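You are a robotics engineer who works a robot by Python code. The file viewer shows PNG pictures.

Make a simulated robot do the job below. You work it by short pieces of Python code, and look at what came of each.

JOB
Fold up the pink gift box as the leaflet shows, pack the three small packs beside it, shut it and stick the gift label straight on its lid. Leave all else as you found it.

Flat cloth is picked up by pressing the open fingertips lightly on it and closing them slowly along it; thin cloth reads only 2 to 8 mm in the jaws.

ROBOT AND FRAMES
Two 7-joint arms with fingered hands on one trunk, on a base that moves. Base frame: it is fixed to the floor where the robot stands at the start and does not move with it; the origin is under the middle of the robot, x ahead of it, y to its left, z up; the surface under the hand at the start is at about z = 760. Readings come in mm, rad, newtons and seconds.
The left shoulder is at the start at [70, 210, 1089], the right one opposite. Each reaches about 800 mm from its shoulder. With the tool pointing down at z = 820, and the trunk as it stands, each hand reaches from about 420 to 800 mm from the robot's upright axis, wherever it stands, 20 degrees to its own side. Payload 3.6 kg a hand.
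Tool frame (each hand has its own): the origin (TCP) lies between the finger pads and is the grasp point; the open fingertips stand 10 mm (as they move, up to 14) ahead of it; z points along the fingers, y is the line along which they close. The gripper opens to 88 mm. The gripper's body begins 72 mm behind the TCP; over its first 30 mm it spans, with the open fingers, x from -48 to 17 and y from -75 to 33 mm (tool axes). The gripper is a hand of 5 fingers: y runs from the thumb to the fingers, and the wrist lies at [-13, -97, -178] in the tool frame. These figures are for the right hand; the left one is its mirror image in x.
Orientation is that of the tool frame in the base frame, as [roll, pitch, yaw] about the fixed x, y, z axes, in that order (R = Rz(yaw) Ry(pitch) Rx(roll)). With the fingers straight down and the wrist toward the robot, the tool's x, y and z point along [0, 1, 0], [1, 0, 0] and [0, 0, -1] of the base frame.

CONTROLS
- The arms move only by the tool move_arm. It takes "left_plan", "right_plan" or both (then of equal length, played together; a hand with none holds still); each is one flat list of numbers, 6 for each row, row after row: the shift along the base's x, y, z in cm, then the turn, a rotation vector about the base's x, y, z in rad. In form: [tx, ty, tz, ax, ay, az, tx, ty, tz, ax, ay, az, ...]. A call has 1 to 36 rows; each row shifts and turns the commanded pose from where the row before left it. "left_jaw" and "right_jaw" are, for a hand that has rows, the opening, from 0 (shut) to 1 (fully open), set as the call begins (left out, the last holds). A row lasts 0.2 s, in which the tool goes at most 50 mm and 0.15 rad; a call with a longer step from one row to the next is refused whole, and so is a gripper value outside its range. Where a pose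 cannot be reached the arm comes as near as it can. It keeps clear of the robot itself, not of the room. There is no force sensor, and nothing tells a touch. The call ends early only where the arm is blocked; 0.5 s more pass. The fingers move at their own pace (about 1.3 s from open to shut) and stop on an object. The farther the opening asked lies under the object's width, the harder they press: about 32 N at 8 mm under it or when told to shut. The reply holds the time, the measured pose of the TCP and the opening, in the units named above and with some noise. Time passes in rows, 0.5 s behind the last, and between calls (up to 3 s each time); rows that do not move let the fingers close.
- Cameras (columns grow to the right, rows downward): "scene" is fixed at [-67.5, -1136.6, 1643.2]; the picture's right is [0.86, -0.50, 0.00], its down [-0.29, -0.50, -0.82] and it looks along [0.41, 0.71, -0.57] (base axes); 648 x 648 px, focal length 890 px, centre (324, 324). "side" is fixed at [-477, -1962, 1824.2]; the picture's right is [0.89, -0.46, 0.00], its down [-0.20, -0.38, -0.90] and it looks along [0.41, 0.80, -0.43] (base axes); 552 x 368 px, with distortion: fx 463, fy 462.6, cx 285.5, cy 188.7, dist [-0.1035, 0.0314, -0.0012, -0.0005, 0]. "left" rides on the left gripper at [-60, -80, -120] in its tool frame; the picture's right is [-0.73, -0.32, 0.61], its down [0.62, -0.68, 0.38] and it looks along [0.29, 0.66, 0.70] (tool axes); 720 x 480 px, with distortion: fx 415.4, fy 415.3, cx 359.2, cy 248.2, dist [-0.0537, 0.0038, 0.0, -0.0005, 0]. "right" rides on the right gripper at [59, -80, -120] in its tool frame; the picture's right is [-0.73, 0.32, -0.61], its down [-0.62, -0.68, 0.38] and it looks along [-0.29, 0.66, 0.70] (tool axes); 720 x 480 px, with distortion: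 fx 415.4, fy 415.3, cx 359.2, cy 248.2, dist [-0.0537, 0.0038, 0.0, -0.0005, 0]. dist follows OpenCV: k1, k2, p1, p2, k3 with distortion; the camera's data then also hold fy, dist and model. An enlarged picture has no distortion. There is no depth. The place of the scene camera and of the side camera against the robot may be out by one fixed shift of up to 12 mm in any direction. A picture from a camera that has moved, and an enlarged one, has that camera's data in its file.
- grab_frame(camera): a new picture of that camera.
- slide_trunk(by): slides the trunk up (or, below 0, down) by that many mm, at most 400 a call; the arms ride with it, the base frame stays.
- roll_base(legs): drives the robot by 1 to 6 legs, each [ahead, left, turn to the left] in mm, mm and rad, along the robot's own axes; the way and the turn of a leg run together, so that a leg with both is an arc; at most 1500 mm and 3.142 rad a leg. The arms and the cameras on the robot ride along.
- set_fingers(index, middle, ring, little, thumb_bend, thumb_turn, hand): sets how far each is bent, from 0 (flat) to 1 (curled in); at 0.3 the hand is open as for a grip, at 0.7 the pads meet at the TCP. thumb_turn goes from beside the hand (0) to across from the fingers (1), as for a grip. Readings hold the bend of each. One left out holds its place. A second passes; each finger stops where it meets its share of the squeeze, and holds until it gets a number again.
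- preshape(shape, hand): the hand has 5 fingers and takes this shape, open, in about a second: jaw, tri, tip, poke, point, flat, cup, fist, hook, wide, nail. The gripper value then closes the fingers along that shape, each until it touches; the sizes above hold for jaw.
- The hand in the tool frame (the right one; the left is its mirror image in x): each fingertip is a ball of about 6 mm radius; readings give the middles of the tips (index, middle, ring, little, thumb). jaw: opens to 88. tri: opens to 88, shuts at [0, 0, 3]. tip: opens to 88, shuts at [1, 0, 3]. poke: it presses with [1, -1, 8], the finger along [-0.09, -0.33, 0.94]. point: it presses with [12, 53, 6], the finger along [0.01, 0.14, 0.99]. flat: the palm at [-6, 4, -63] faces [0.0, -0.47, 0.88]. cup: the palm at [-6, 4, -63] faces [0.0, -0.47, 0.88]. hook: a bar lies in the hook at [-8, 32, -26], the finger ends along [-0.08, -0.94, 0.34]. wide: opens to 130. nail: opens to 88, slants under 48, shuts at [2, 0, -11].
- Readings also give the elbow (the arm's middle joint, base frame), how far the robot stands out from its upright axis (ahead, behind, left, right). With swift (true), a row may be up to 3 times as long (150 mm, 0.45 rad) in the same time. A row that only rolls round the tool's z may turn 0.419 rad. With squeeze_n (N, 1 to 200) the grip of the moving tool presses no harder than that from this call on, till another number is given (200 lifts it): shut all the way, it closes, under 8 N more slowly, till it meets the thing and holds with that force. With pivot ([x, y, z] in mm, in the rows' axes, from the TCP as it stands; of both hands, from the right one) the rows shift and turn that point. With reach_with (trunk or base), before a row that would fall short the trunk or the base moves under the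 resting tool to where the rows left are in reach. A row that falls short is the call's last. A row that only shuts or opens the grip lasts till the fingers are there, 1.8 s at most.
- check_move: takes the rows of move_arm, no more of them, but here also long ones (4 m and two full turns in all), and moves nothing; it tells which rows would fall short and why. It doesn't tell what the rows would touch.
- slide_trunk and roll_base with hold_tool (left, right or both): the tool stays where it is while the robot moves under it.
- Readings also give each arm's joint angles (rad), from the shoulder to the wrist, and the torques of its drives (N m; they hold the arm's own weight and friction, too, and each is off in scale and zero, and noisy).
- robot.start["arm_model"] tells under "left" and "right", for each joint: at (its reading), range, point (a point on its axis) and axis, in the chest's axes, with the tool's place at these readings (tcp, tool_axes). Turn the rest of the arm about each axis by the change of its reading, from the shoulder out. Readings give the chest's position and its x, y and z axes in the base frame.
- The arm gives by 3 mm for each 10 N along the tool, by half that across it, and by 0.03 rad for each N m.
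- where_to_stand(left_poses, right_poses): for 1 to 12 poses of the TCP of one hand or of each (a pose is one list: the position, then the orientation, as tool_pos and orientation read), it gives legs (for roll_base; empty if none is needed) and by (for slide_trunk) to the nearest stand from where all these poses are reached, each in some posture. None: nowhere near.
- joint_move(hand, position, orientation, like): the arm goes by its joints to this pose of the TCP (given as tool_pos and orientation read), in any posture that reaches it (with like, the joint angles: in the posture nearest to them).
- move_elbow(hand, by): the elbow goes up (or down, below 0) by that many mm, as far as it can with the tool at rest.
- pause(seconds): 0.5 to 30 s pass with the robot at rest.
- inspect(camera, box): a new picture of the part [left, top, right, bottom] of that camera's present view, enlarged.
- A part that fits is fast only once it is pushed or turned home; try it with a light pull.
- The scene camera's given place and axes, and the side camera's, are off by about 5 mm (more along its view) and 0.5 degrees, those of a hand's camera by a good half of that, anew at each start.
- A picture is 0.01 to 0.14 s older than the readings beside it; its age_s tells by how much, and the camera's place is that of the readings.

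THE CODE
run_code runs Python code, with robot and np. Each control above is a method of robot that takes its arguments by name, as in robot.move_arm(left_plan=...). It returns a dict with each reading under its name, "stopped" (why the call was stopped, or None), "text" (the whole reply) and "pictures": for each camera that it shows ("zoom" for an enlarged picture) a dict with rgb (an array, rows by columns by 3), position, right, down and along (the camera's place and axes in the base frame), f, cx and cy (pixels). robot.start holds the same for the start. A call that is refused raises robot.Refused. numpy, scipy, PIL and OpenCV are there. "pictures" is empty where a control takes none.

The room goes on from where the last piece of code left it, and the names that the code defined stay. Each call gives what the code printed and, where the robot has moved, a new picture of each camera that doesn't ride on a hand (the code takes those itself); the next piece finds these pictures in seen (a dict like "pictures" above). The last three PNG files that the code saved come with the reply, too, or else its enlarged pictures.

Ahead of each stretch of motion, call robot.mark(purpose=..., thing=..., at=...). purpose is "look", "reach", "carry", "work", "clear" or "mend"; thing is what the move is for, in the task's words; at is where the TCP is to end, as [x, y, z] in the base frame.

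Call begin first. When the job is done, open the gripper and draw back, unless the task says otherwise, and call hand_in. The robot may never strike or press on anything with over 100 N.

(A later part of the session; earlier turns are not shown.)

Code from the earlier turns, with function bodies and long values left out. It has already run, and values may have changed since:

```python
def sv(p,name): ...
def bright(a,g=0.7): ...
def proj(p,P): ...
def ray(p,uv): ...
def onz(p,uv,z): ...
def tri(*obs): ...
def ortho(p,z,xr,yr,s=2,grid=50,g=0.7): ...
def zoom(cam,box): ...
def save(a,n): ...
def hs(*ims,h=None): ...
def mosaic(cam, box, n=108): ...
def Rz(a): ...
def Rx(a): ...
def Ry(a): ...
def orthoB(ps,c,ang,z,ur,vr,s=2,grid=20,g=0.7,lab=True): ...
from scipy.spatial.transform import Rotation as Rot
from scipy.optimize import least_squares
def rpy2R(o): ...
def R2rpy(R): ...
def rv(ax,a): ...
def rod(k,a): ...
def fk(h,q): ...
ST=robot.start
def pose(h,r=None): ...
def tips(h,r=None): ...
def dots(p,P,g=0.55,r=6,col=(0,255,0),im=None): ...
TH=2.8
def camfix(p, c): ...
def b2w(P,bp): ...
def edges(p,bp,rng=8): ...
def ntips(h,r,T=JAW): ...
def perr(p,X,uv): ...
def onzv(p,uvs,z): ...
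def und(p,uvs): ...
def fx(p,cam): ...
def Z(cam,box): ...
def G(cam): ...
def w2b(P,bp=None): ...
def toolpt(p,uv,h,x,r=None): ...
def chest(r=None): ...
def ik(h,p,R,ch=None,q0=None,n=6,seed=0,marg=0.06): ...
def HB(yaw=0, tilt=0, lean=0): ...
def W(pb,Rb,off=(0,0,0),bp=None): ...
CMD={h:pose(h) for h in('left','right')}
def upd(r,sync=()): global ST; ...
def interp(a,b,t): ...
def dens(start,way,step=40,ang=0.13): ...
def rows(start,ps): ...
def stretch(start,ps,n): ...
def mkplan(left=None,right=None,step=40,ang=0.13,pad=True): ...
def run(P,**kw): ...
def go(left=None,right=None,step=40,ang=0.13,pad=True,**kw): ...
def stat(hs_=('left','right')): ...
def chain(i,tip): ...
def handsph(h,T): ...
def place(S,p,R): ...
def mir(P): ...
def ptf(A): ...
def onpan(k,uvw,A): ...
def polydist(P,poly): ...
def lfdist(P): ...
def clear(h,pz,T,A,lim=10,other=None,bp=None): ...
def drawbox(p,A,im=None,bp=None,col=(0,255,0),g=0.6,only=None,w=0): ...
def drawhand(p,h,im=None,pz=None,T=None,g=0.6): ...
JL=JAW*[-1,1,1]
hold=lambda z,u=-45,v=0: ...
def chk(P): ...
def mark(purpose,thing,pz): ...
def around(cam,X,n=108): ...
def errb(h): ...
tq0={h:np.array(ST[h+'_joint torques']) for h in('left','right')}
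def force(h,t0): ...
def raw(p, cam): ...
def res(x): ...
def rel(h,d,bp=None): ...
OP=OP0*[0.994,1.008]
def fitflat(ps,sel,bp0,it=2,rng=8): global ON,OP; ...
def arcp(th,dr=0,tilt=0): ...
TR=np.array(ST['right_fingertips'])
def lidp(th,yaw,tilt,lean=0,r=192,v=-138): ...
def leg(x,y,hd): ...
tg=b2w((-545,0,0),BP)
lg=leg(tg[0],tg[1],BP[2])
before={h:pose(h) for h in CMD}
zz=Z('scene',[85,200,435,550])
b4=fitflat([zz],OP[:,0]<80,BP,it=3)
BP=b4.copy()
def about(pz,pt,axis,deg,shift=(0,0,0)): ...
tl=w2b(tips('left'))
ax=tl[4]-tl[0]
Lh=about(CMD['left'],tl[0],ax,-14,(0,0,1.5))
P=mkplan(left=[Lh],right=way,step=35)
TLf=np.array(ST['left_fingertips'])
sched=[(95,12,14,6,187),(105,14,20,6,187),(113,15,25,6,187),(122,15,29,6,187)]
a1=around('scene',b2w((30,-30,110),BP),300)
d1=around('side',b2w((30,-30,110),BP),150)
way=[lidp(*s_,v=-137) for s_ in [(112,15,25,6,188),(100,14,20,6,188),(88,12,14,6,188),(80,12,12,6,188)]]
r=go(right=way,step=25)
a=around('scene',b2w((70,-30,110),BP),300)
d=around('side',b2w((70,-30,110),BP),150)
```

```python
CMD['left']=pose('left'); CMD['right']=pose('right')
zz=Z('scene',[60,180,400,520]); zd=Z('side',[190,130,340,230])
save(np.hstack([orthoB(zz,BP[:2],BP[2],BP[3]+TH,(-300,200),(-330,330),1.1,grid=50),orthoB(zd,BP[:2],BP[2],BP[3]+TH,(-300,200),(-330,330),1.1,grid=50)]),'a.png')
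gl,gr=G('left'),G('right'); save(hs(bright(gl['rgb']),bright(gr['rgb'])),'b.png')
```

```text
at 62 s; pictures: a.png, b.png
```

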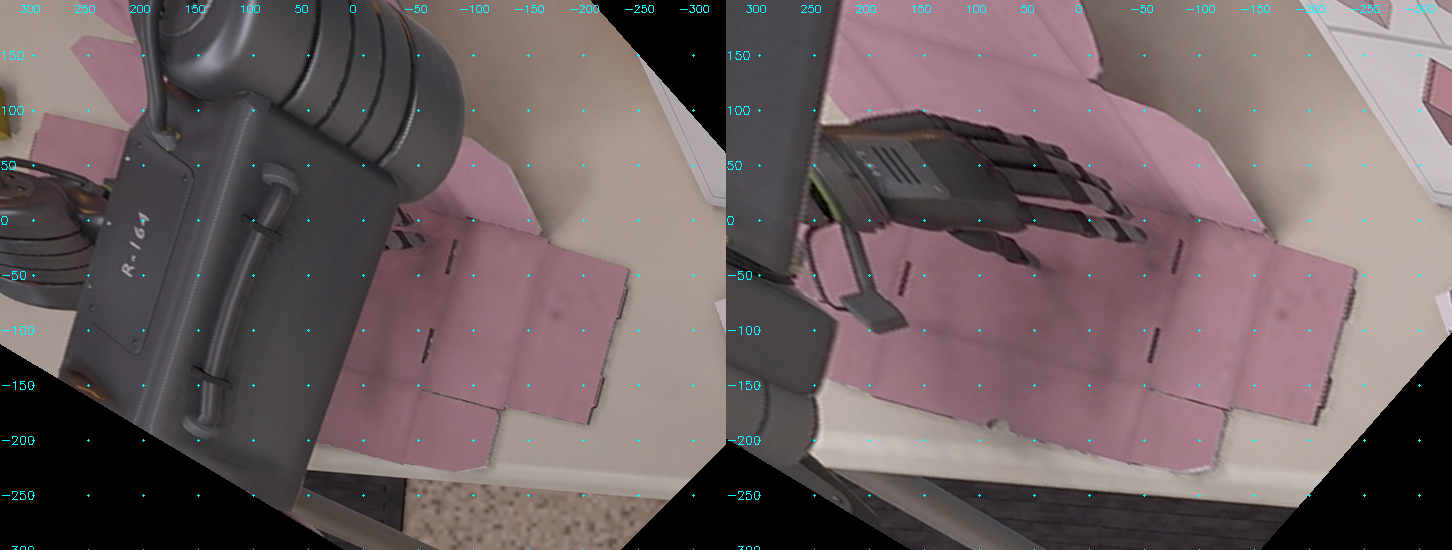

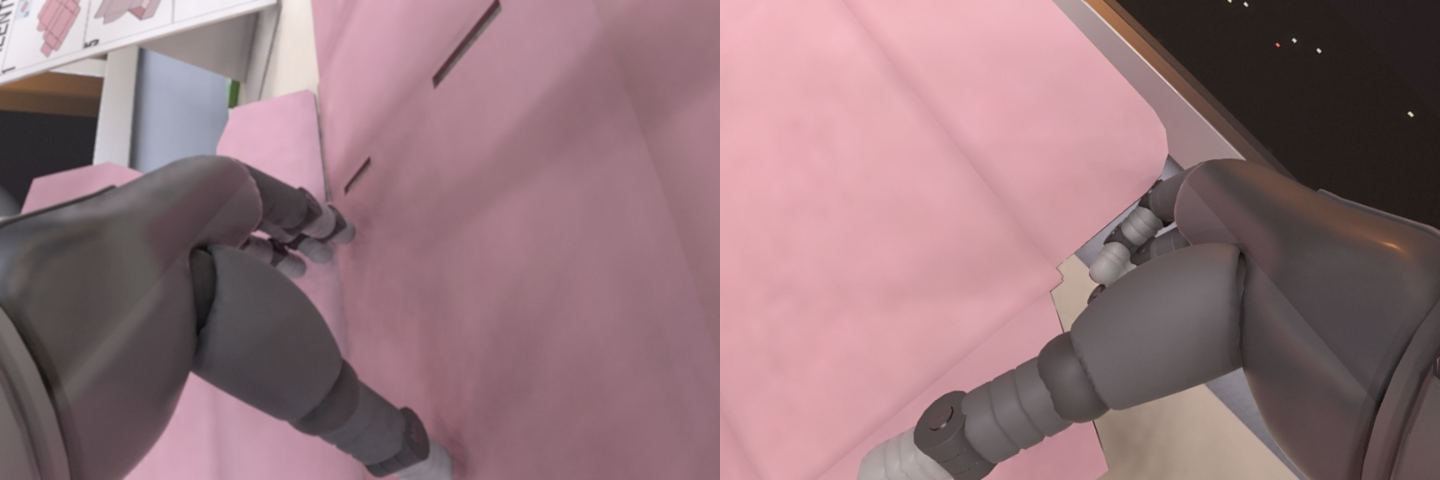

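```python
BP0=BP.copy()
g0=b2w((-46,42,0),BP); g0=np.array([g0[0],g0[1],BP[2]-np.radians(14.5),BP[3]])
b5=fitflat([zz,zd],OP[:,0]<80,g0,it=3); print(b5,np.degrees(b5[2])); BP=b5.copy()
def fitang(obs,A0,keys,free_pose=False,pr=True):
    # obs: (pic, panel, (u,v), pixel)
    def f(x):
        A=dict(A0); A.update(dict(zip(keys,x))); bp=BP.copy()
        if free_pose: bp[:3]+=x[len(keys):]*[1,1,.01]
        return np.concatenate([perr(p,b2w(onpan(k,(*uv,0),A),bp),px) for p,k,uv,px in obs]+[(x[:len(keys)]-np.array([A0.get(k,0) for k in keys]))*0.01])
    s_=least_squares(f,np.r_[[A0.get(k,0) for k in keys],np.zeros(3 if free_pose else 0)])
    if pr: print(dict(zip(keys,s_.x.round(1))),s_.x[len(keys):],f(s_.x)[:2*len(obs)].round(1))
    A=dict(A0); A.update(dict(zip(keys,[float(v) for v in s_.x[:len(keys)]]))); return A
A=fitang([(gr,'lid',(307,-112),(338,267)),(gr,'lid',(301,-112),(330,290)),(gr,'flapR',(278,-175.5),(388,470)),(gl,'earBR',(86,-195),(310,90)),(gl,'earBR',(134,-195),(231,107))],{'back':65},['back','lid','flapR','earBR'])
save(hs(drawbox(zz,A),drawbox(zd,A)),'a.png'); save(hs(drawbox(gl,A),drawbox(gr,A)),'b.png')
print(clear('right',pose('right'),ST['right_fingertips'],A,lim=30),clear('left',pose('left'),ST['left_fingertips'],A,lim=30)); print(w2b(tips('right')),w2b(tips('left')))
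```

```text
fit n 171 med 0.3 shift [-44.1  42.6] dyaw -14.93
[327.222  11.245  -0.018 759.945] -1.045197295433567
{'back': np.float64(60.2), 'lid': np.float64(-1.7), 'flapR': np.float64(5.9), 'earBR': np.float64(-0.6)} [] [ 0.4  2.  -1.2 -2.7 -1.  -0.4 -1.6  0.6  0.5 -0.3]
{'lid': ('idx2', 11.7), 'tuck': ('idx0', -1.9), 'flapR': ('mid2', 8.6)} {'base': ('idx2', 2.9), 'back': ('ring2', 19.0), 'outR': ('idx2', 25.0), 'table': ('idx2', 5.7)}
[[ 213.324 -118.7    202.829]
 [ 203.431 -132.361  183.647]
 [ 200.242 -149.457  189.233]
 [ 234.516 -149.167  198.693]
 [ 117.823 -129.914  188.088]] [[ 44.014 -91.768  11.728]
 [ 55.037 -86.793  18.779]
 [ 64.607 -82.488  29.456]
 [ 63.822 -78.567  50.41 ]
 [ -1.741  -4.366  12.28 ]]
at 62 s; pictures: a.png, b.png
```

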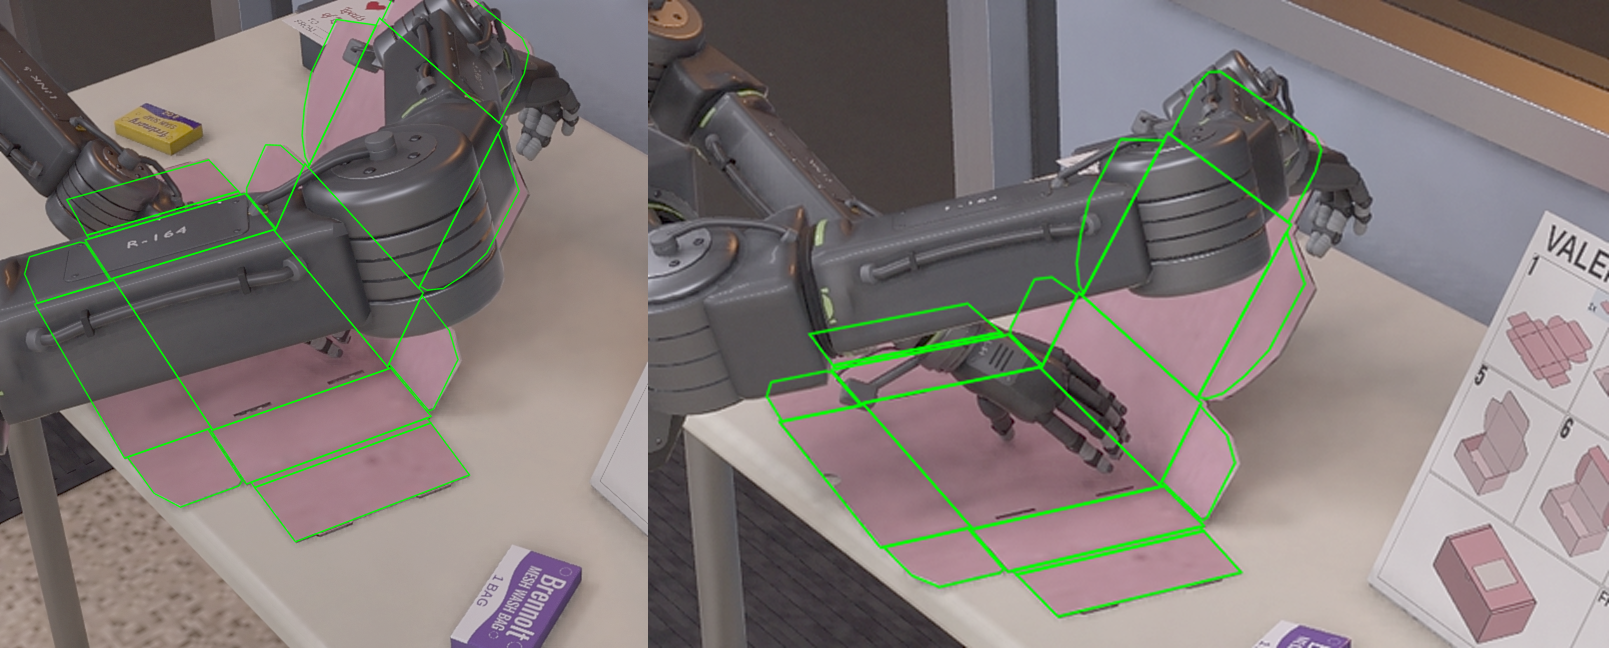

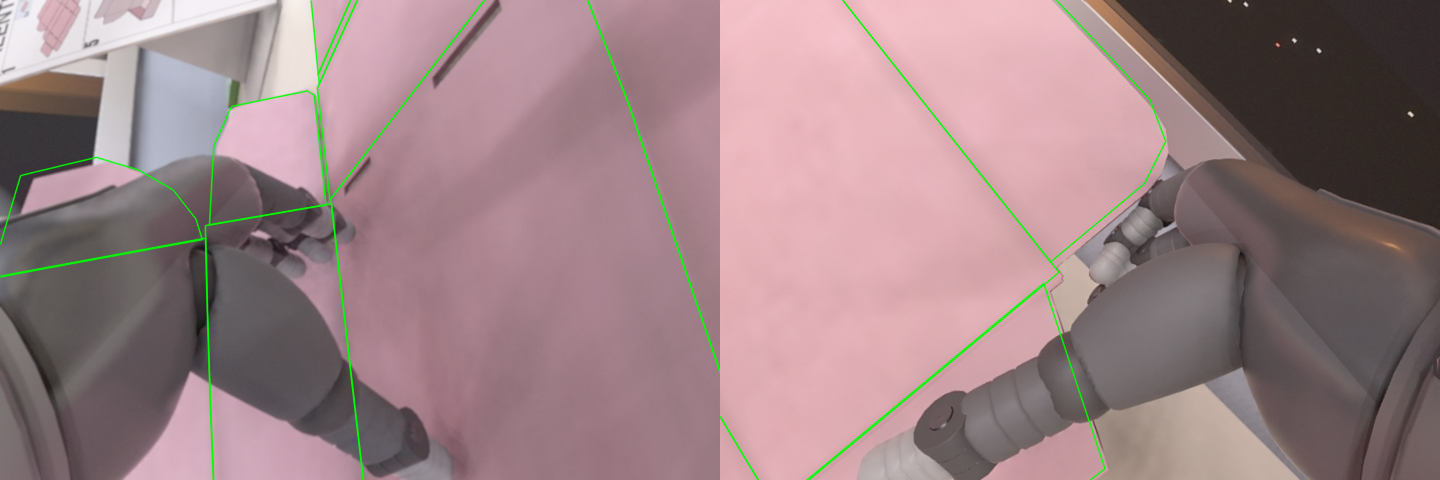

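```python
ANG=dict(A)
def hold(z,u=-35,v=-25,yaw=-75,lean=30): return W((u,v,TH+5.7+z),HB(yaw,0,lean),(-2.5,0,1.7))
way=[rel('left',(-15,10,6)),hold(8),hold(0)+(8,),hold(-4)+(4,)]
P=mkplan(left=way,step=35); ok=chk(P)
print([clear('left',w[:2],JL,ANG,lim=3) for w in way])
mark('mend','base of the pink gift box',way[-1])
tq0['left']=np.array(ST['left_joint torques'])
if ok: r=run(P)
print(w2b(tips('left')),force('left',tq0['left']))
```

```text
every row is in reach
[{}, {}, {'base': ('idx2', -1.8), 'table': ('idx2', 1.0)}, {'base': ('idx2', -5.8), 'table': ('idx2', -3.0)}]
left t 63.3 box [-34.3 -24.8  10. ] err [-0.5 -0.1  2.7] rot 0.015 w 86.0 bend [0.31, 0.3, 0.3, 0.3, 0.29, 0.97] q [1.628, 0.637, -2.183, 2.072, 0.405, -0.449, 0.445]
[[-23.206 -73.284   7.535]
 [-12.411 -70.838  11.983]
 [ -1.319 -69.276  21.914]
 [  0.431 -65.449  42.828]
 [-45.46   23.558   9.051]] (array([-2.8,  2. , 11.4]), array([-3.34, -0.98, -3.6 , -0.95,  0.56, -0.16, -0.11]))
at 63 s; pictures: scene, side
```

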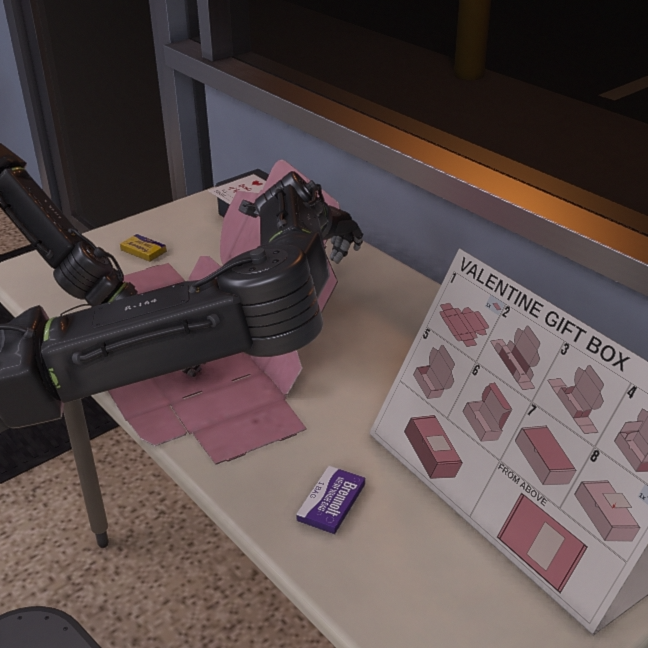

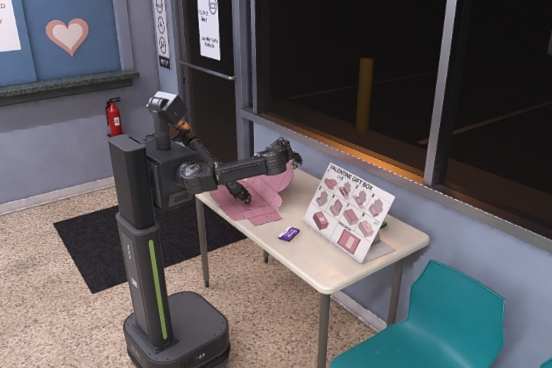

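```python
tc=b2w((-10,10,0),BP0); BPt=np.array([tc[0],tc[1],BP0[2],BP0[3]])
def xf(pz,b_from,b_to):
    R=Rz(b_to[2]-b_from[2]); return b2w(w2b(pz[0],b_from),b_to),R@pz[1]
w0=[lidp(54,24,12,8,205,-137),lidp(58,20,10,8,190,-139)]
print([clear('right',w,TR,ANG,lim=4) for w in w0])
mark('mend','back wall of the pink gift box',w0[-1])
r=go(right=w0,step=15)
Ls=[];Rs=[]
for s_ in np.linspace(0,1,7)[1:]:
    b=BP+(BPt-BP)*s_; Ls.append(xf(CMD['left'],BP,b)); Rs.append(xf(lidp(58+22*s_,20-8*s_,10+2*s_,8,190,-139),BP,b))
P=mkplan(left=Ls,right=Rs,step=30); ok=chk(P)
mark('mend','pink gift box',Ls[-1])
if ok: r=run(P)
zz=Z('scene',[60,180,400,520]); zd=Z('side',[190,130,340,230])
BP=BPt.copy(); b6=fitflat([zz,zd],OP[:,0]<80,BP,it=4); BP=b6.copy()
print(w2b(tips('left')),w2b(tips('right')),force('left',tq0['left']))
save(hs(drawbox(zz,{'back':71,'lid':14}),drawbox(zd,{'back':71,'lid':14})),'a.png')
```

```text
[{}, {'flapR': ('ring2', 2.0)}]
right t 64.8 box [ 175.  -133.   163.1] err [-1.4  0.4  1. ] rot 0.008 w 81.6 bend [0.61, 0.7, 0.74, 0.5, 0.0, 0.73] q [1.796, 0.717, -1.909, 1.703, 0.972, -0.827, 1.285]
every row is in reach
left t 68.1 box [ 13.3 -58.2  12.5] err [-1.7 -3.   5.2] rot 0.025 w 77.3 bend [0.34, 0.3, 0.3, 0.3, 0.38, 0.97] q [1.511, 0.461, -2.028, 1.92, 0.429, -0.702, 0.609]
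right t 68.1 box [ 182.2 -121.6  191.6] err [0.1 0.2 1.2] rot 0.002 w 81.6 bend [0.61, 0.7, 0.74, 0.5, 0.0, 0.73] q [1.822, 0.71, -1.881, 1.653, 1.093, -0.752, 1.098]
fit n 27 med 1.13 shift [-0.8 -9.6] dyaw 2.81
[[-29.596 -60.456   7.731]
 [-16.842 -62.94   14.829]
 [ -5.647 -61.906  24.715]
 [ -3.621 -58.     45.589]
 [-45.4    29.159  10.25 ]] [[ 126.64  -125.038  207.369]
 [ 112.895 -134.413  187.989]
 [ 105.891 -150.158  192.318]
 [ 137.411 -160.4    202.085]
 [  32.216 -105.933  193.849]] (array([-6.8,  0.4, 13.4]), array([-2.95,  1.1 , -4.72, -3.23,  0.84, -1.38, -0.14]))
at 69 s; pictures: scene, side, a.png
```

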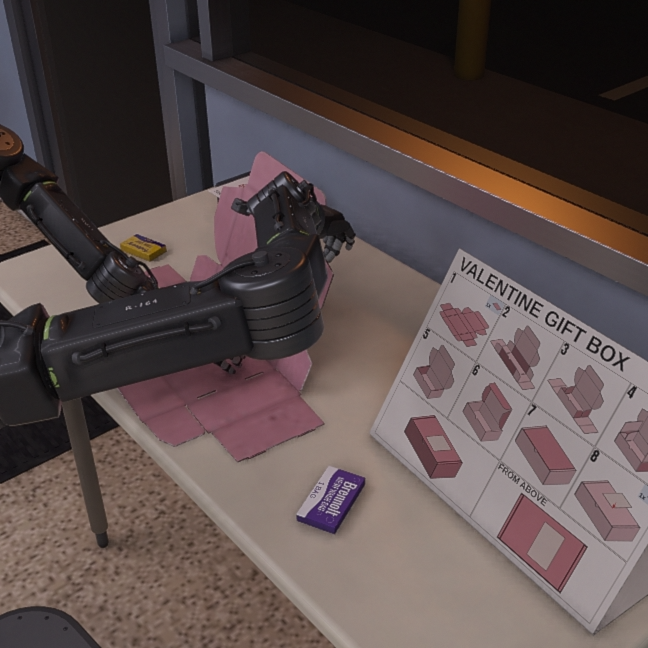

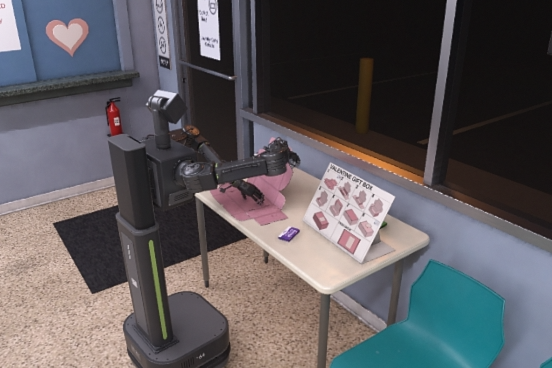

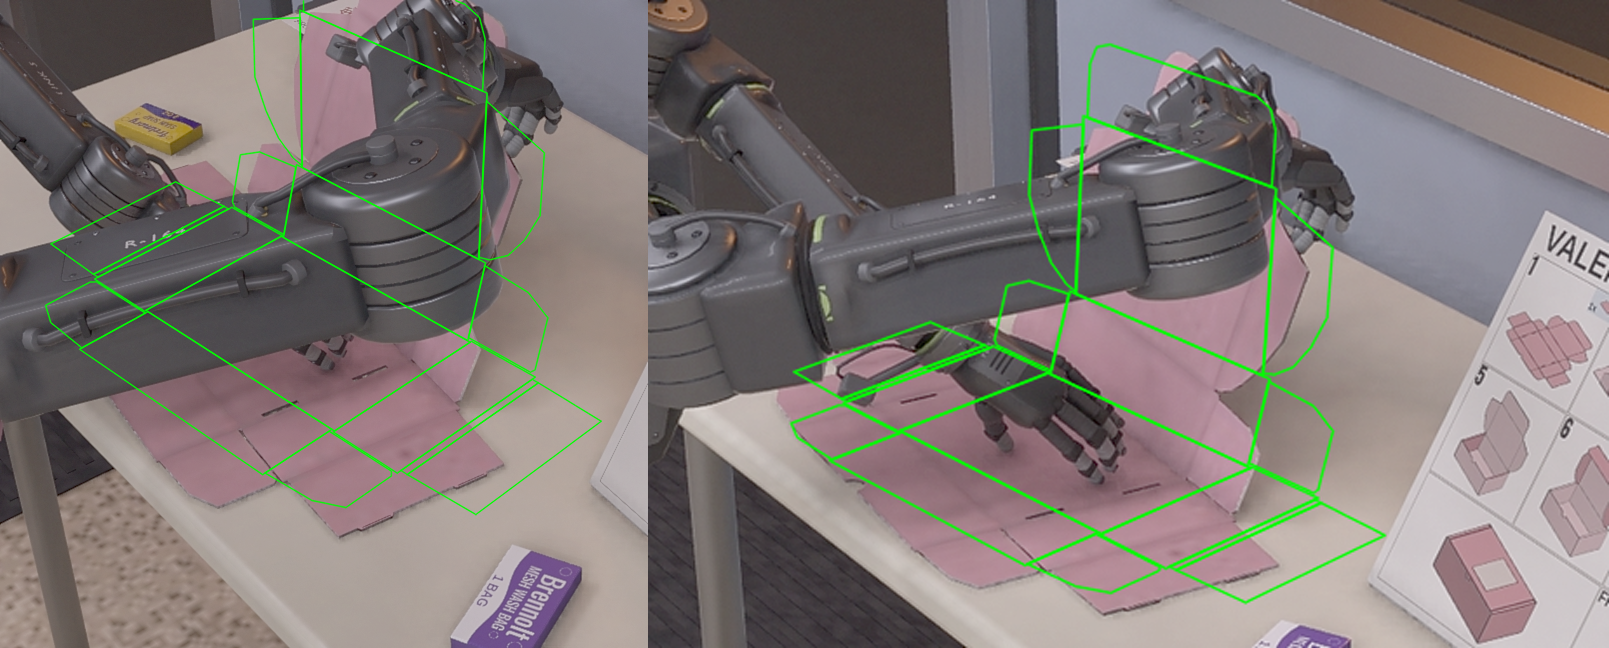

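```python
def from2(p,a,b,ma,mb):
    A_,B_=onz(p,a,BP[3]+TH)[:2],onz(p,b,BP[3]+TH)[:2]; ma,mb=np.array(ma,float),np.array(mb,float)
    yaw=np.arctan2(*(B_-A_)[::-1])-np.arctan2(*(mb-ma)[::-1]); c=(A_+B_)/2-(Rz(yaw)[:2,:2]@((ma+mb)/2)); return np.array([c[0],c[1],(yaw+np.pi)%(2*np.pi)-np.pi,BP[3]])
g0=from2(zz,(341,535),(504,464),(-73.5,-273.5),(73.5,-273.5))
BP=fitflat([zz,zd],OP[:,0]<80,g0,it=4); print(BP,np.degrees(BP[2]))
gl,gr=G('left'),G('right')
A={'back':66,'lid':5,'flapR':6}
save(hs(drawbox(zz,A),drawbox(zd,A)),'a.png'); save(hs(drawbox(gl,A),drawbox(gr,A)),'b.png')
print(w2b(tips('left')),w2b(tips('right')), w2b([*ST['robot x, y, heading'][:2],0]))
```

```text
fit n 189 med 0.3 shift [-21.   32.6] dyaw -14.33
[340.128   3.449   0.041 759.945] 2.359761105827069
[[ 14.696 -92.261   7.731]
 [ 27.669 -91.511  14.829]
 [ 38.259 -87.737  24.715]
 [ 39.255 -83.451  45.589]
 [-22.802  -9.349  10.25 ]] [[ 182.057 -116.152  207.369]
 [ 171.061 -128.638  187.989]
 [ 168.173 -145.627  192.318]
 [ 201.248 -147.747  202.085]
 [  85.844 -121.019  193.849]] [-491.848 -138.515 -759.945]
at 70 s; pictures: a.png, b.png
```

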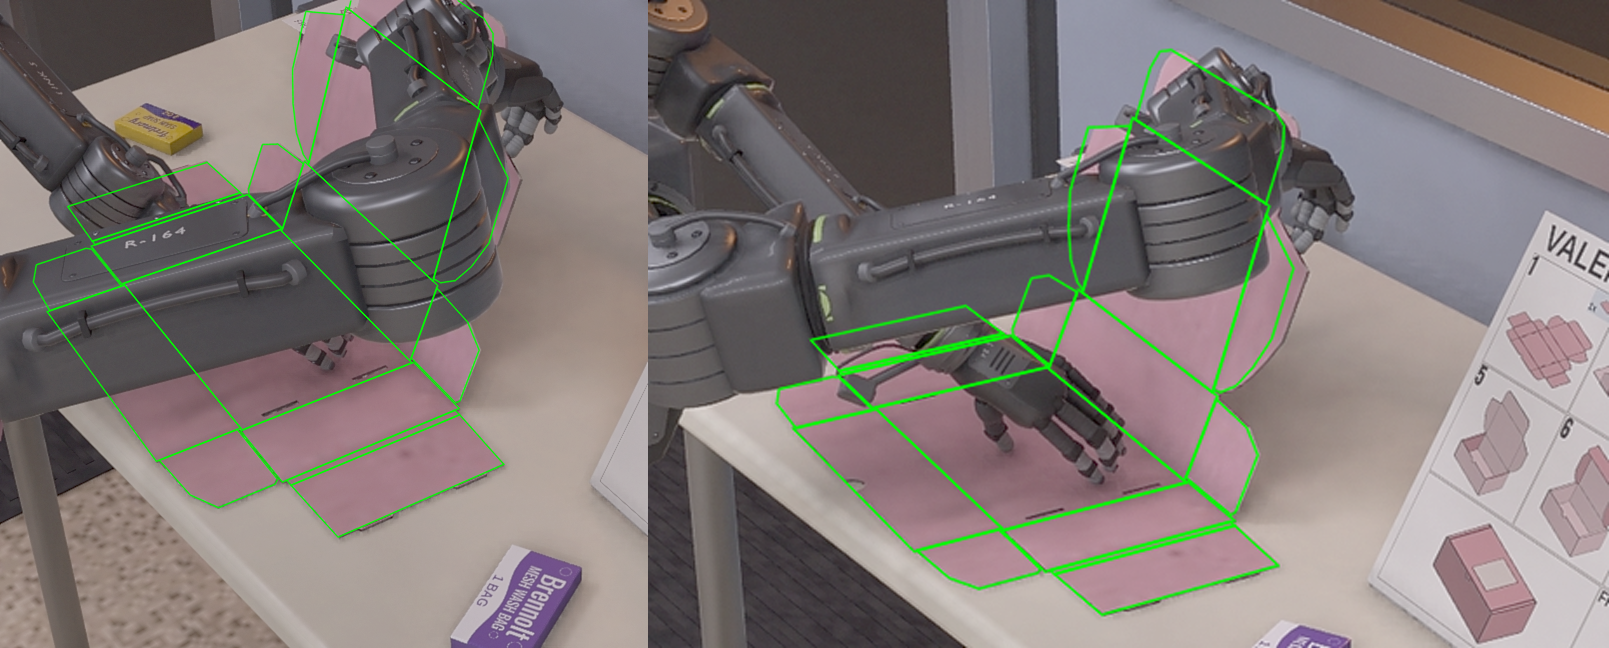

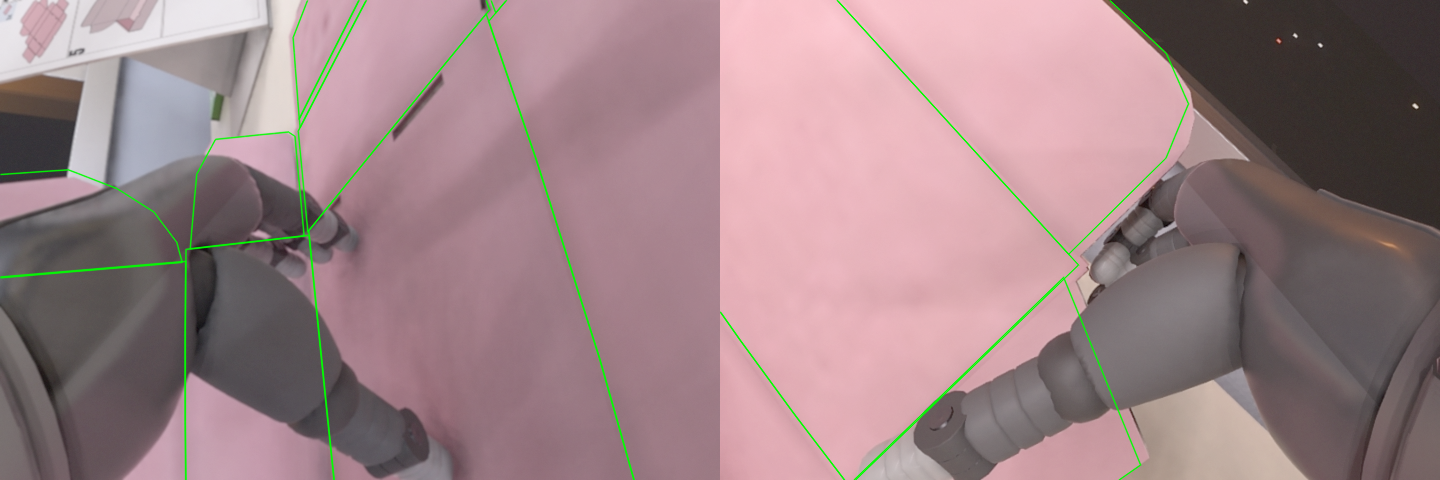

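```python
CMD['left']=(pose('left')[0],CMD['left'][1])
Lup=[rel('left',(0,0,3)),hold(8)]
mark('mend','back wall of the pink gift box',lidp(63,14,8,8,189,-138))
CMD['left']=P['left'][-1]
r=go(left=Lup,right=[lidp(62,18,10,8,200,-134),lidp(63,14,8,8,189,-138)],step=20)
tg=b2w((-545,0,0),BP); lg=leg(tg[0],tg[1],BP[2]); print(tg,lg)
r=upd(robot.roll_base(legs=[lg],hold_tool='both'),sync=('left','right')); print(ST['robot x, y, heading'],ST['left_elbow'],ST['right_elbow'])
tq0['left']=np.array(ST['left_joint torques'])
r=go(left=[hold(0)+(8,),hold(-4)+(4,)])
print(w2b(tips('left')),w2b(tips('right')),force('left',tq0['left']))
zz=Z('scene',[60,180,400,520]); zd=Z('side',[190,130,340,230]); BP=fitflat([zz,zd],OP[:,0]<80,BP,it=3)
A={'back':63,'lid':2,'flapR':6}
save(hs(drawbox(zz,A),drawbox(zd,A)),'a.png')
```

```text
left t 71.7 box [-33.9 -25.4  18.9] err [-0.2 -0.7 -0.4] rot 0.002 w 87.1 bend [0.31, 0.3, 0.3, 0.3, 0.3, 0.97] q [1.602, 0.581, -2.138, 2.032, 0.433, -0.529, 0.476]
right t 71.7 box [ 160.8 -131.3  171.2] err [-1.8  0.2  1. ] rot 0.005 w 81.6 bend [0.61, 0.7, 0.74, 0.5, 0.0, 0.73] q [1.815, 0.672, -1.92, 1.649, 1.044, -0.855, 1.281]
[-204.41   -18.991  759.945] [-38.6, 143.5, -0.2078]
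[-202.6, -21.4, 0.041] [146.5, 300.4, 1071.5] [155.0, -351.5, 1123.8]
left t 76.5 box [-35.5 -25.4  10.1] err [-1.8 -0.7  2.8] rot 0.012 w 87.8 bend [0.3, 0.3, 0.3, 0.3, 0.3, 0.97] q [1.496, 0.415, -2.021, 1.85, 0.447, -0.702, 0.604]
[[-25.218 -74.247   7.344]
 [-13.264 -71.294  12.021]
 [ -2.163 -69.646  21.929]
 [ -0.399 -65.811  42.84 ]
 [-47.878  22.81    7.932]] [[ 183.988 -129.765  185.448]
 [ 169.94  -140.715  167.14 ]
 [ 163.793 -157.023  171.968]
 [ 197.76  -164.003  179.742]
 [  87.459 -120.048  178.286]] (array([-2.3,  1.2,  8.5]), array([-2.88,  0.05, -2.75, -0.87,  0.44, -0.2 , -0.14]))
fit n 198 med 0.41 shift [-9.3  1.7] dyaw -3.65
at 77 s; pictures: scene, side, a.png
```

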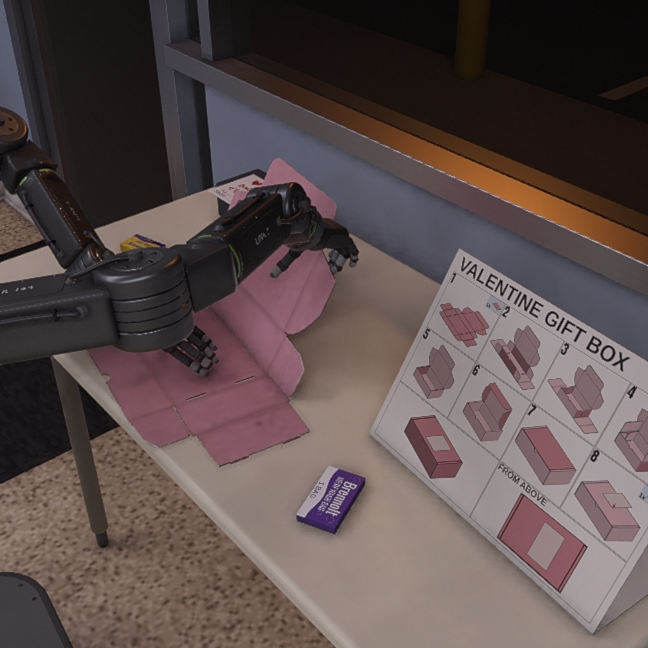

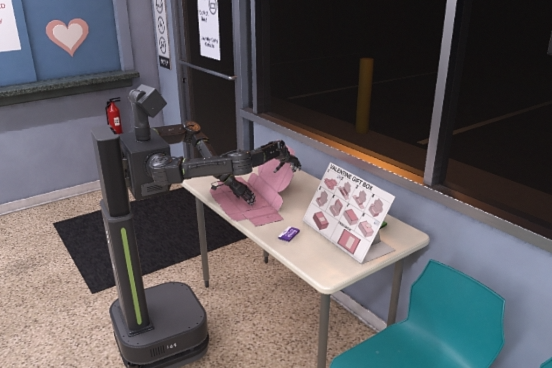

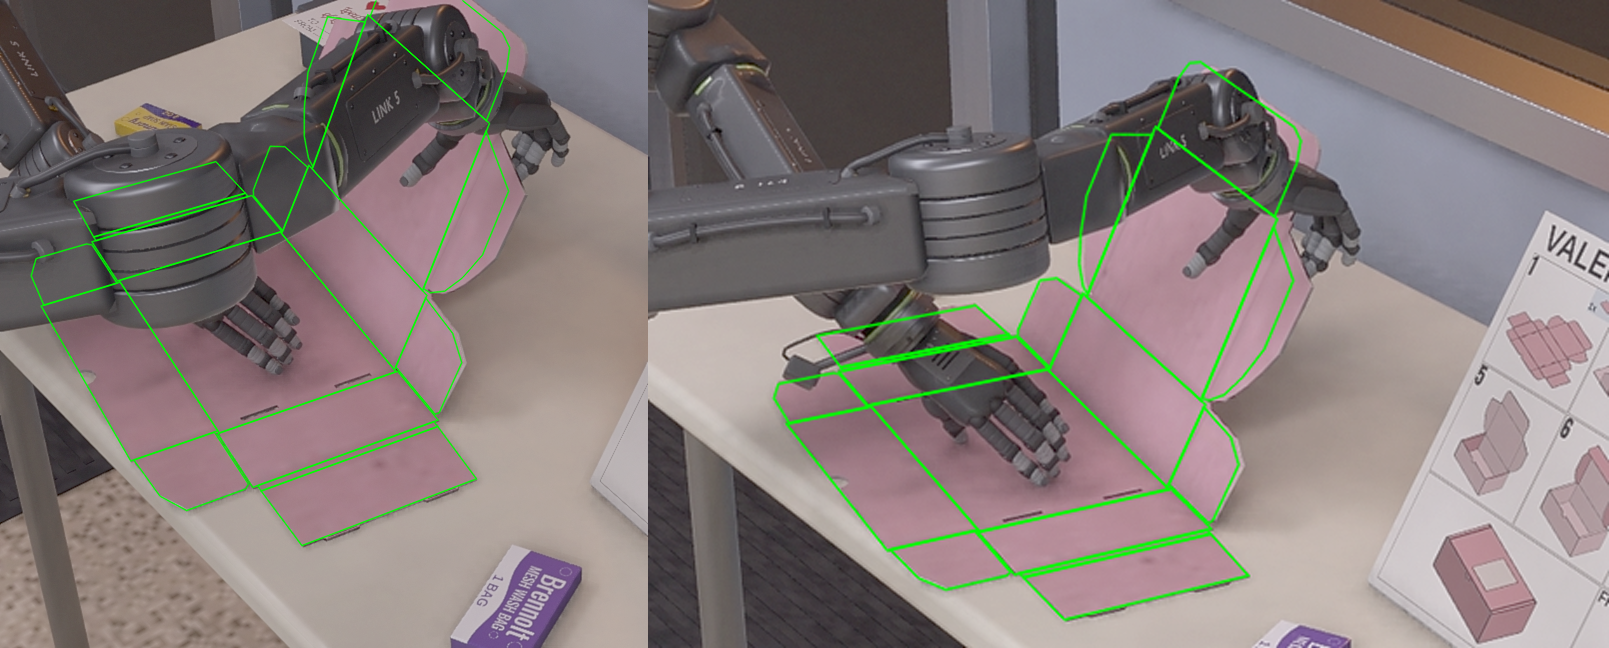

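```python
Lh=rel('left',(0,0,-1.2))
sched=[(62,12,8,8,189),(72,12,9,7,188),(83,12,11,6,187),(95,12,14,6,187),(105,14,20,6,187),(113,15,25,6,187),(121,15,29,6,187)]
way=[lidp(*s_,v=-137) for s_ in sched]
print([clear('left',Lh,JL,{'back':a,'lid':14},lim=15) for a in (112,)],w2b(Lh[0]+Lh[1]@[13,-97,-178]))
P=mkplan(left=[Lh],right=way,step=35,pad=False); ok=chk(P)
mark('work','back wall of the pink gift box',way[-1])
if ok:
    r=run(P)
    a1=around('scene',b2w((30,-30,110),BP),300); d1=around('side',b2w((30,-30,110),BP),150)
    print(force('left',tq0['left']))
    save(hs(drawbox(a1,{'back':112,'lid':14},g=.5),drawbox(d1,{'back':112,'lid':14},g=.5)),'a.png')
```

```text
[{'base': ('idx2', -7.0), 'table': ('idx2', -4.2)}] [-127.355   39.235  166.675]
every row is in reach
left t 79.0 box [-22.6 -28.7  10.2] err [ 0.1 -0.9  4.1] rot 0.023 w 79.0 bend [0.32, 0.3, 0.3, 0.3, 0.36, 0.98] q [1.477, 0.417, -2.014, 1.838, 0.421, -0.693, 0.613]
right t 79.0 box [ -20.2 -130.4  165.9] err [ 0.1 -0.1 -0.2] rot 0.002 w 81.6 bend [0.61, 0.7, 0.74, 0.5, 0.0, 0.73] q [1.623, 1.011, -1.89, 2.365, 0.18, -1.082, 1.709]
(array([ 0.9, -1.5, 14.2]), array([-6.5 ,  0.82, -6.12, -0.33,  1.22, -0.45, -0.27]))
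at 80 s; pictures: scene, side, a.png
```

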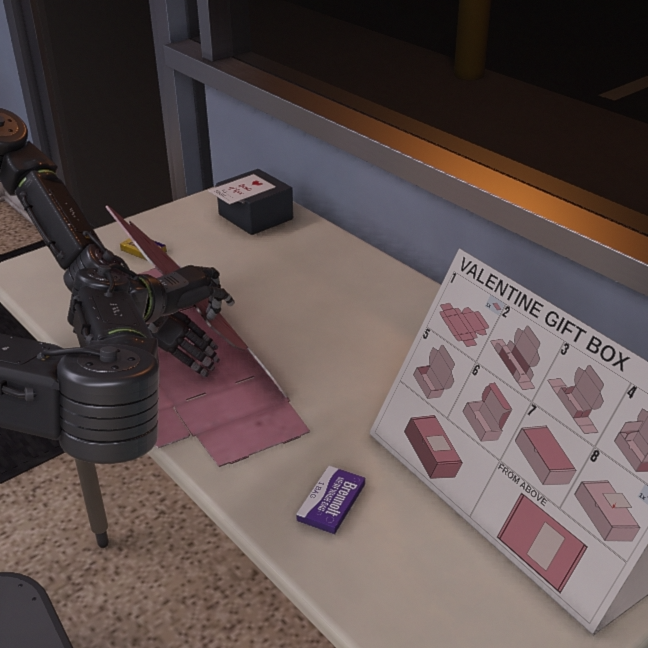

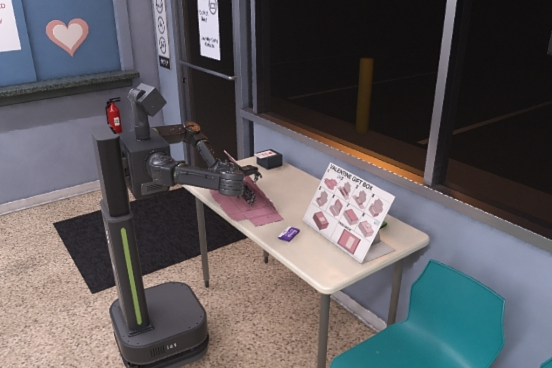

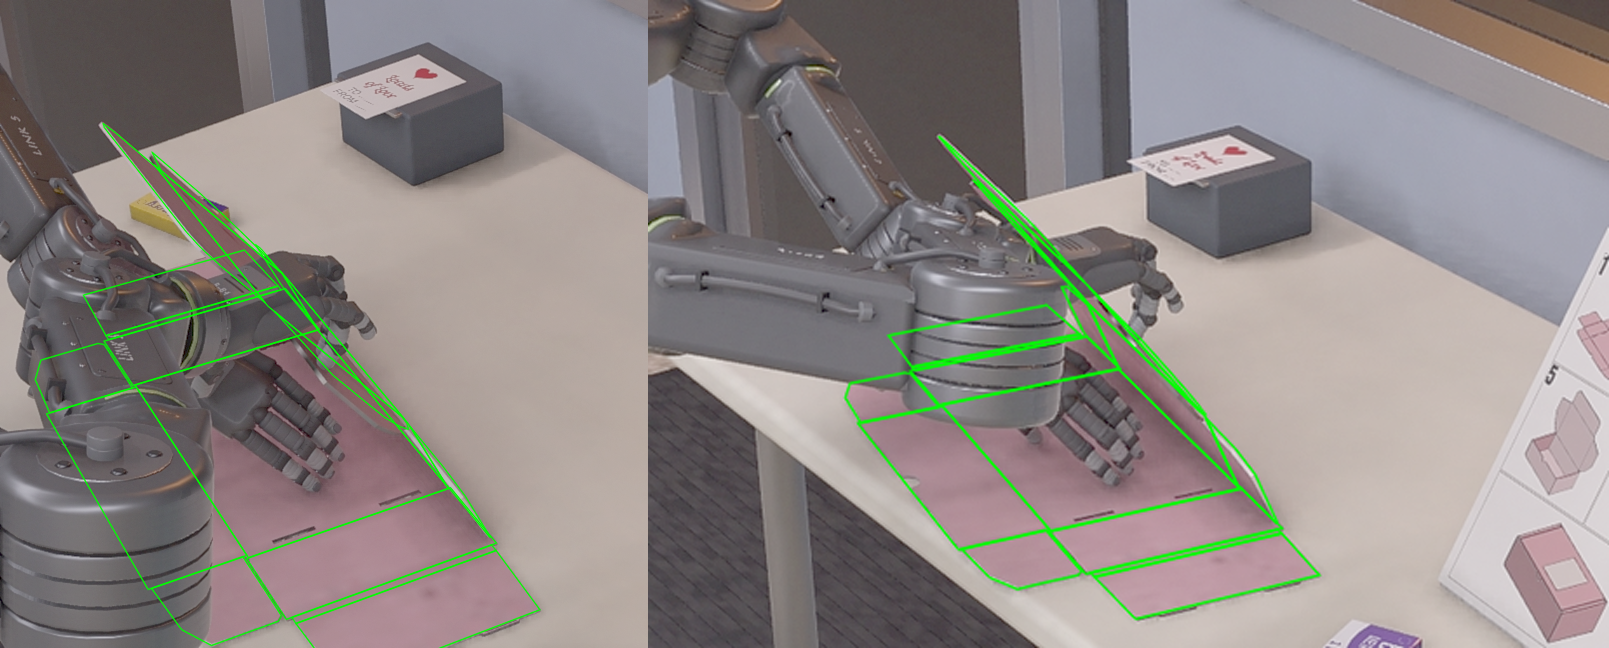

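```python
way=[lidp(*s_,v=-138) for s_ in [(112,15,25,6,188),(100,14,20,6,188),(88,12,14,7,188),(78,12,12,8,188)]]
r=go(right=way,step=25)
a=around('scene',b2w((70,-30,110),BP),300); d=around('side',b2w((70,-30,110),BP),150); gl,gr=G('left'),G('right')
A={'back':90,'lid':0}
save(hs(drawbox(a,A,g=.5),drawbox(d,A,g=.5)),'a.png'); save(hs(drawbox(gl,A),drawbox(gr,A)),'b.png')
```

```text
right t 85.1 box [ 117.2 -130.6  186.3] err [ 0.6  0.5 -0.6] rot 0.001 w 81.6 bend [0.61, 0.7, 0.74, 0.5, 0.0, 0.73] q [1.798, 0.726, -1.892, 1.663, 1.019, -0.764, 1.175]
at 87 s; pictures: scene, side, a.png, b.png
```

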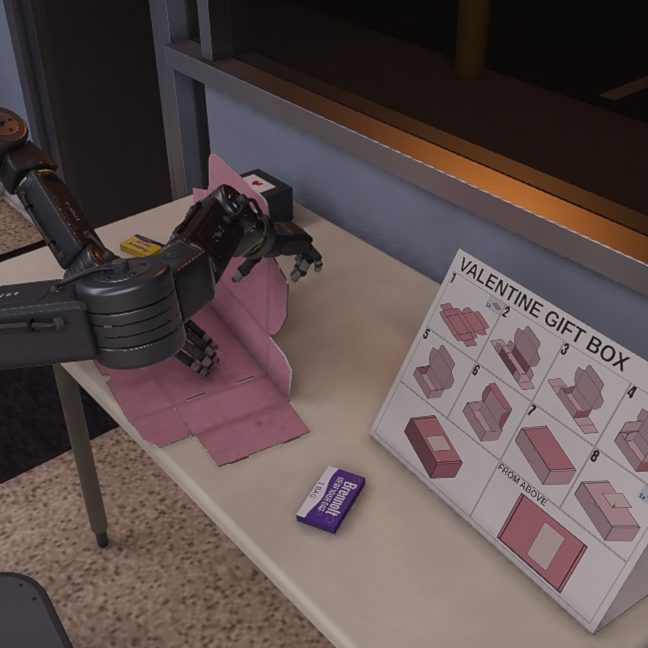

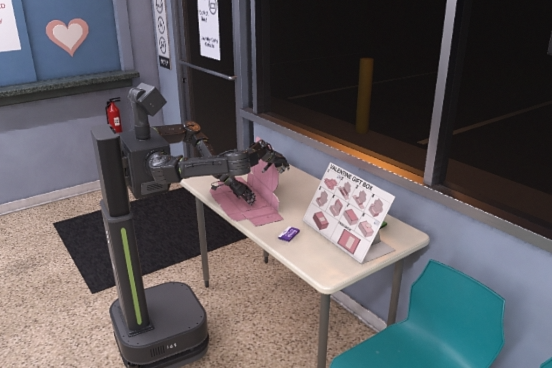

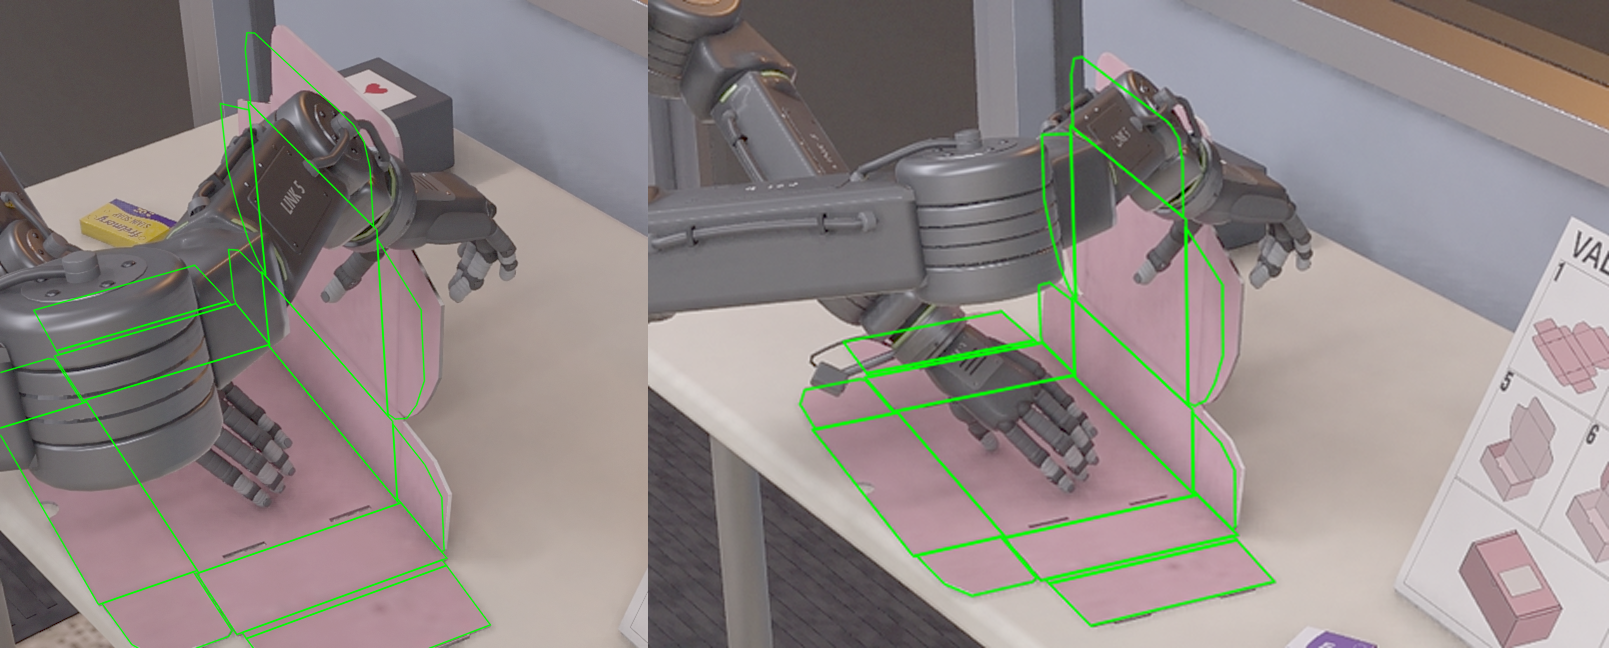

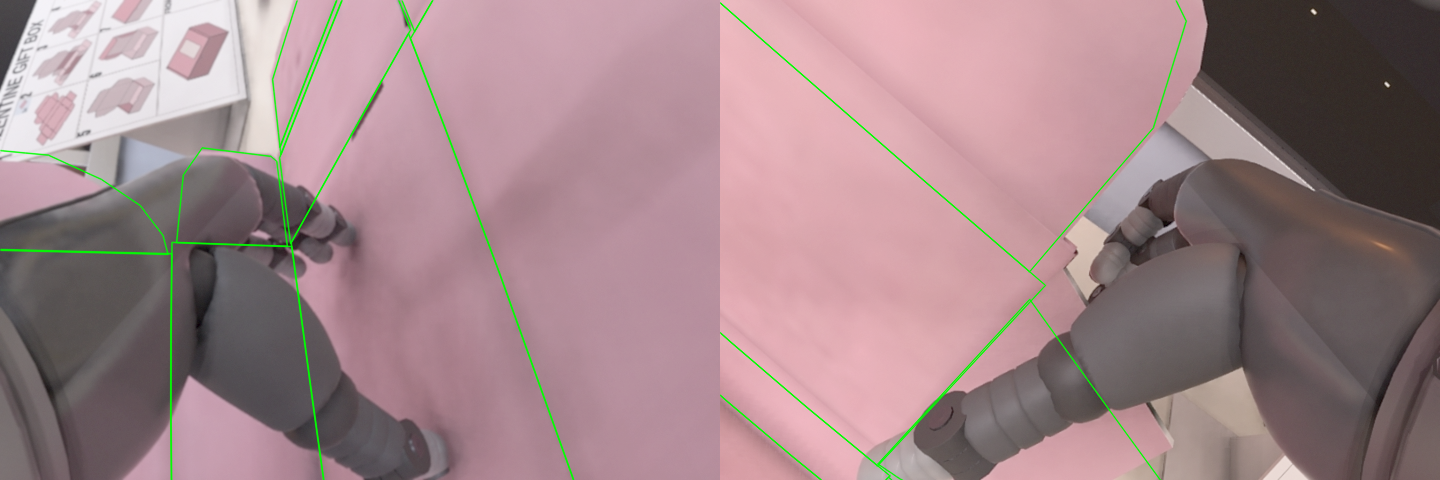

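```python
A=fitang([(gr,'lid',(307,-112),(357,250)),(gr,'lid',(301,-112),(345,275)),(gr,'flapR',(278,-175.5),(451,448)),(a,'earBR',(134,-195),(449,493)),(a,'flapR',(221,-175.5),(441,363)),(a,'flapR',(278,-175.5),(443,303)),(a,'flapL',(278,175.5),(238,100))],{'back':85},['back','lid','flapR'])
ANG=A
```

```text
{'back': np.float64(83.4), 'lid': np.float64(3.5), 'flapR': np.float64(-0.6)} [] [-2.   1.2 -2.1 -2.1 -0.8 -3.5  0.6  1.4  0.   9.  -0.5  0.9  0.1  0. ]
at 87 s; pictures: none, as the robot has not moved
```

```python
tl=w2b(tips('left')); ax=tl[4]-tl[0]; ax[2]=0
Lh=about(CMD['left'],(tl[0]+tl[4])/2-[0,0,4],ax,-6)
sched=[(90,12,13,6,187),(105,14,19,6,187),(116,15,23,6,187),(122,16,25,6,187),(127,17,26,6,187)]
way=[lidp(*s_,v=-137) for s_ in sched]
Aa={'back':118,'lid':14,'flapR':8}
print(clear('left',Lh,JL,Aa,lim=20),clear('right',way[-1],TR,Aa,lim=10,other=('left',Lh,JL)))
P=mkplan(left=[Lh],right=way,step=35,pad=False); ok=chk(P)
if ok:
    mark('work','back wall of the pink gift box',way[-1])
    r=run(P)
    a1=around('scene',b2w((30,-30,110),BP),300)
    way=[lidp(*s_,v=-139) for s_ in [(114,15,23,6,188),(100,14,19,6,188),(88,12,14,7,188),(80,12,12,8,188)]]
    r=go(right=way,step=30)
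    a=around('scene',b2w((70,-30,110),BP),300); gr=G('right')
    save(hs(drawbox(a1,Aa,g=.5),drawbox(a,{'back':88,'lid':3},g=.5)),'a.png'); save(drawbox(gr,{'back':88,'lid':3}),'b.png')
```

```text
{'base': ('idx2', -7.1), 'table': ('idx2', -4.3)} {'flapR': ('ring2', 1.0)}
every row is in reach
left t 91.6 box [-23.9 -29.6  11.3] err [-1.1 -1.7  5.2] rot 0.021 w 76.0 bend [0.32, 0.3, 0.3, 0.3, 0.38, 0.97] q [1.449, 0.419, -1.998, 1.885, 0.29, -0.794, 0.63]
right t 91.6 box [ -38.5 -129.8  156.3] err [-1.4  0.9  0.2] rot 0.005 w 81.6 bend [0.61, 0.7, 0.74, 0.5, 0.0, 0.73] q [1.682, 1.025, -1.943, 2.402, 0.241, -1.052, 1.691]
right t 94.3 box [ 109.5 -130.7  188.2] err [-0.7  1.4 -0.2] rot 0.006 w 81.6 bend [0.61, 0.7, 0.74, 0.5, 0.0, 0.73] q [1.848, 0.737, -1.929, 1.698, 1.033, -0.764, 1.204]
at 95 s; pictures: scene, side, a.png, b.png
```

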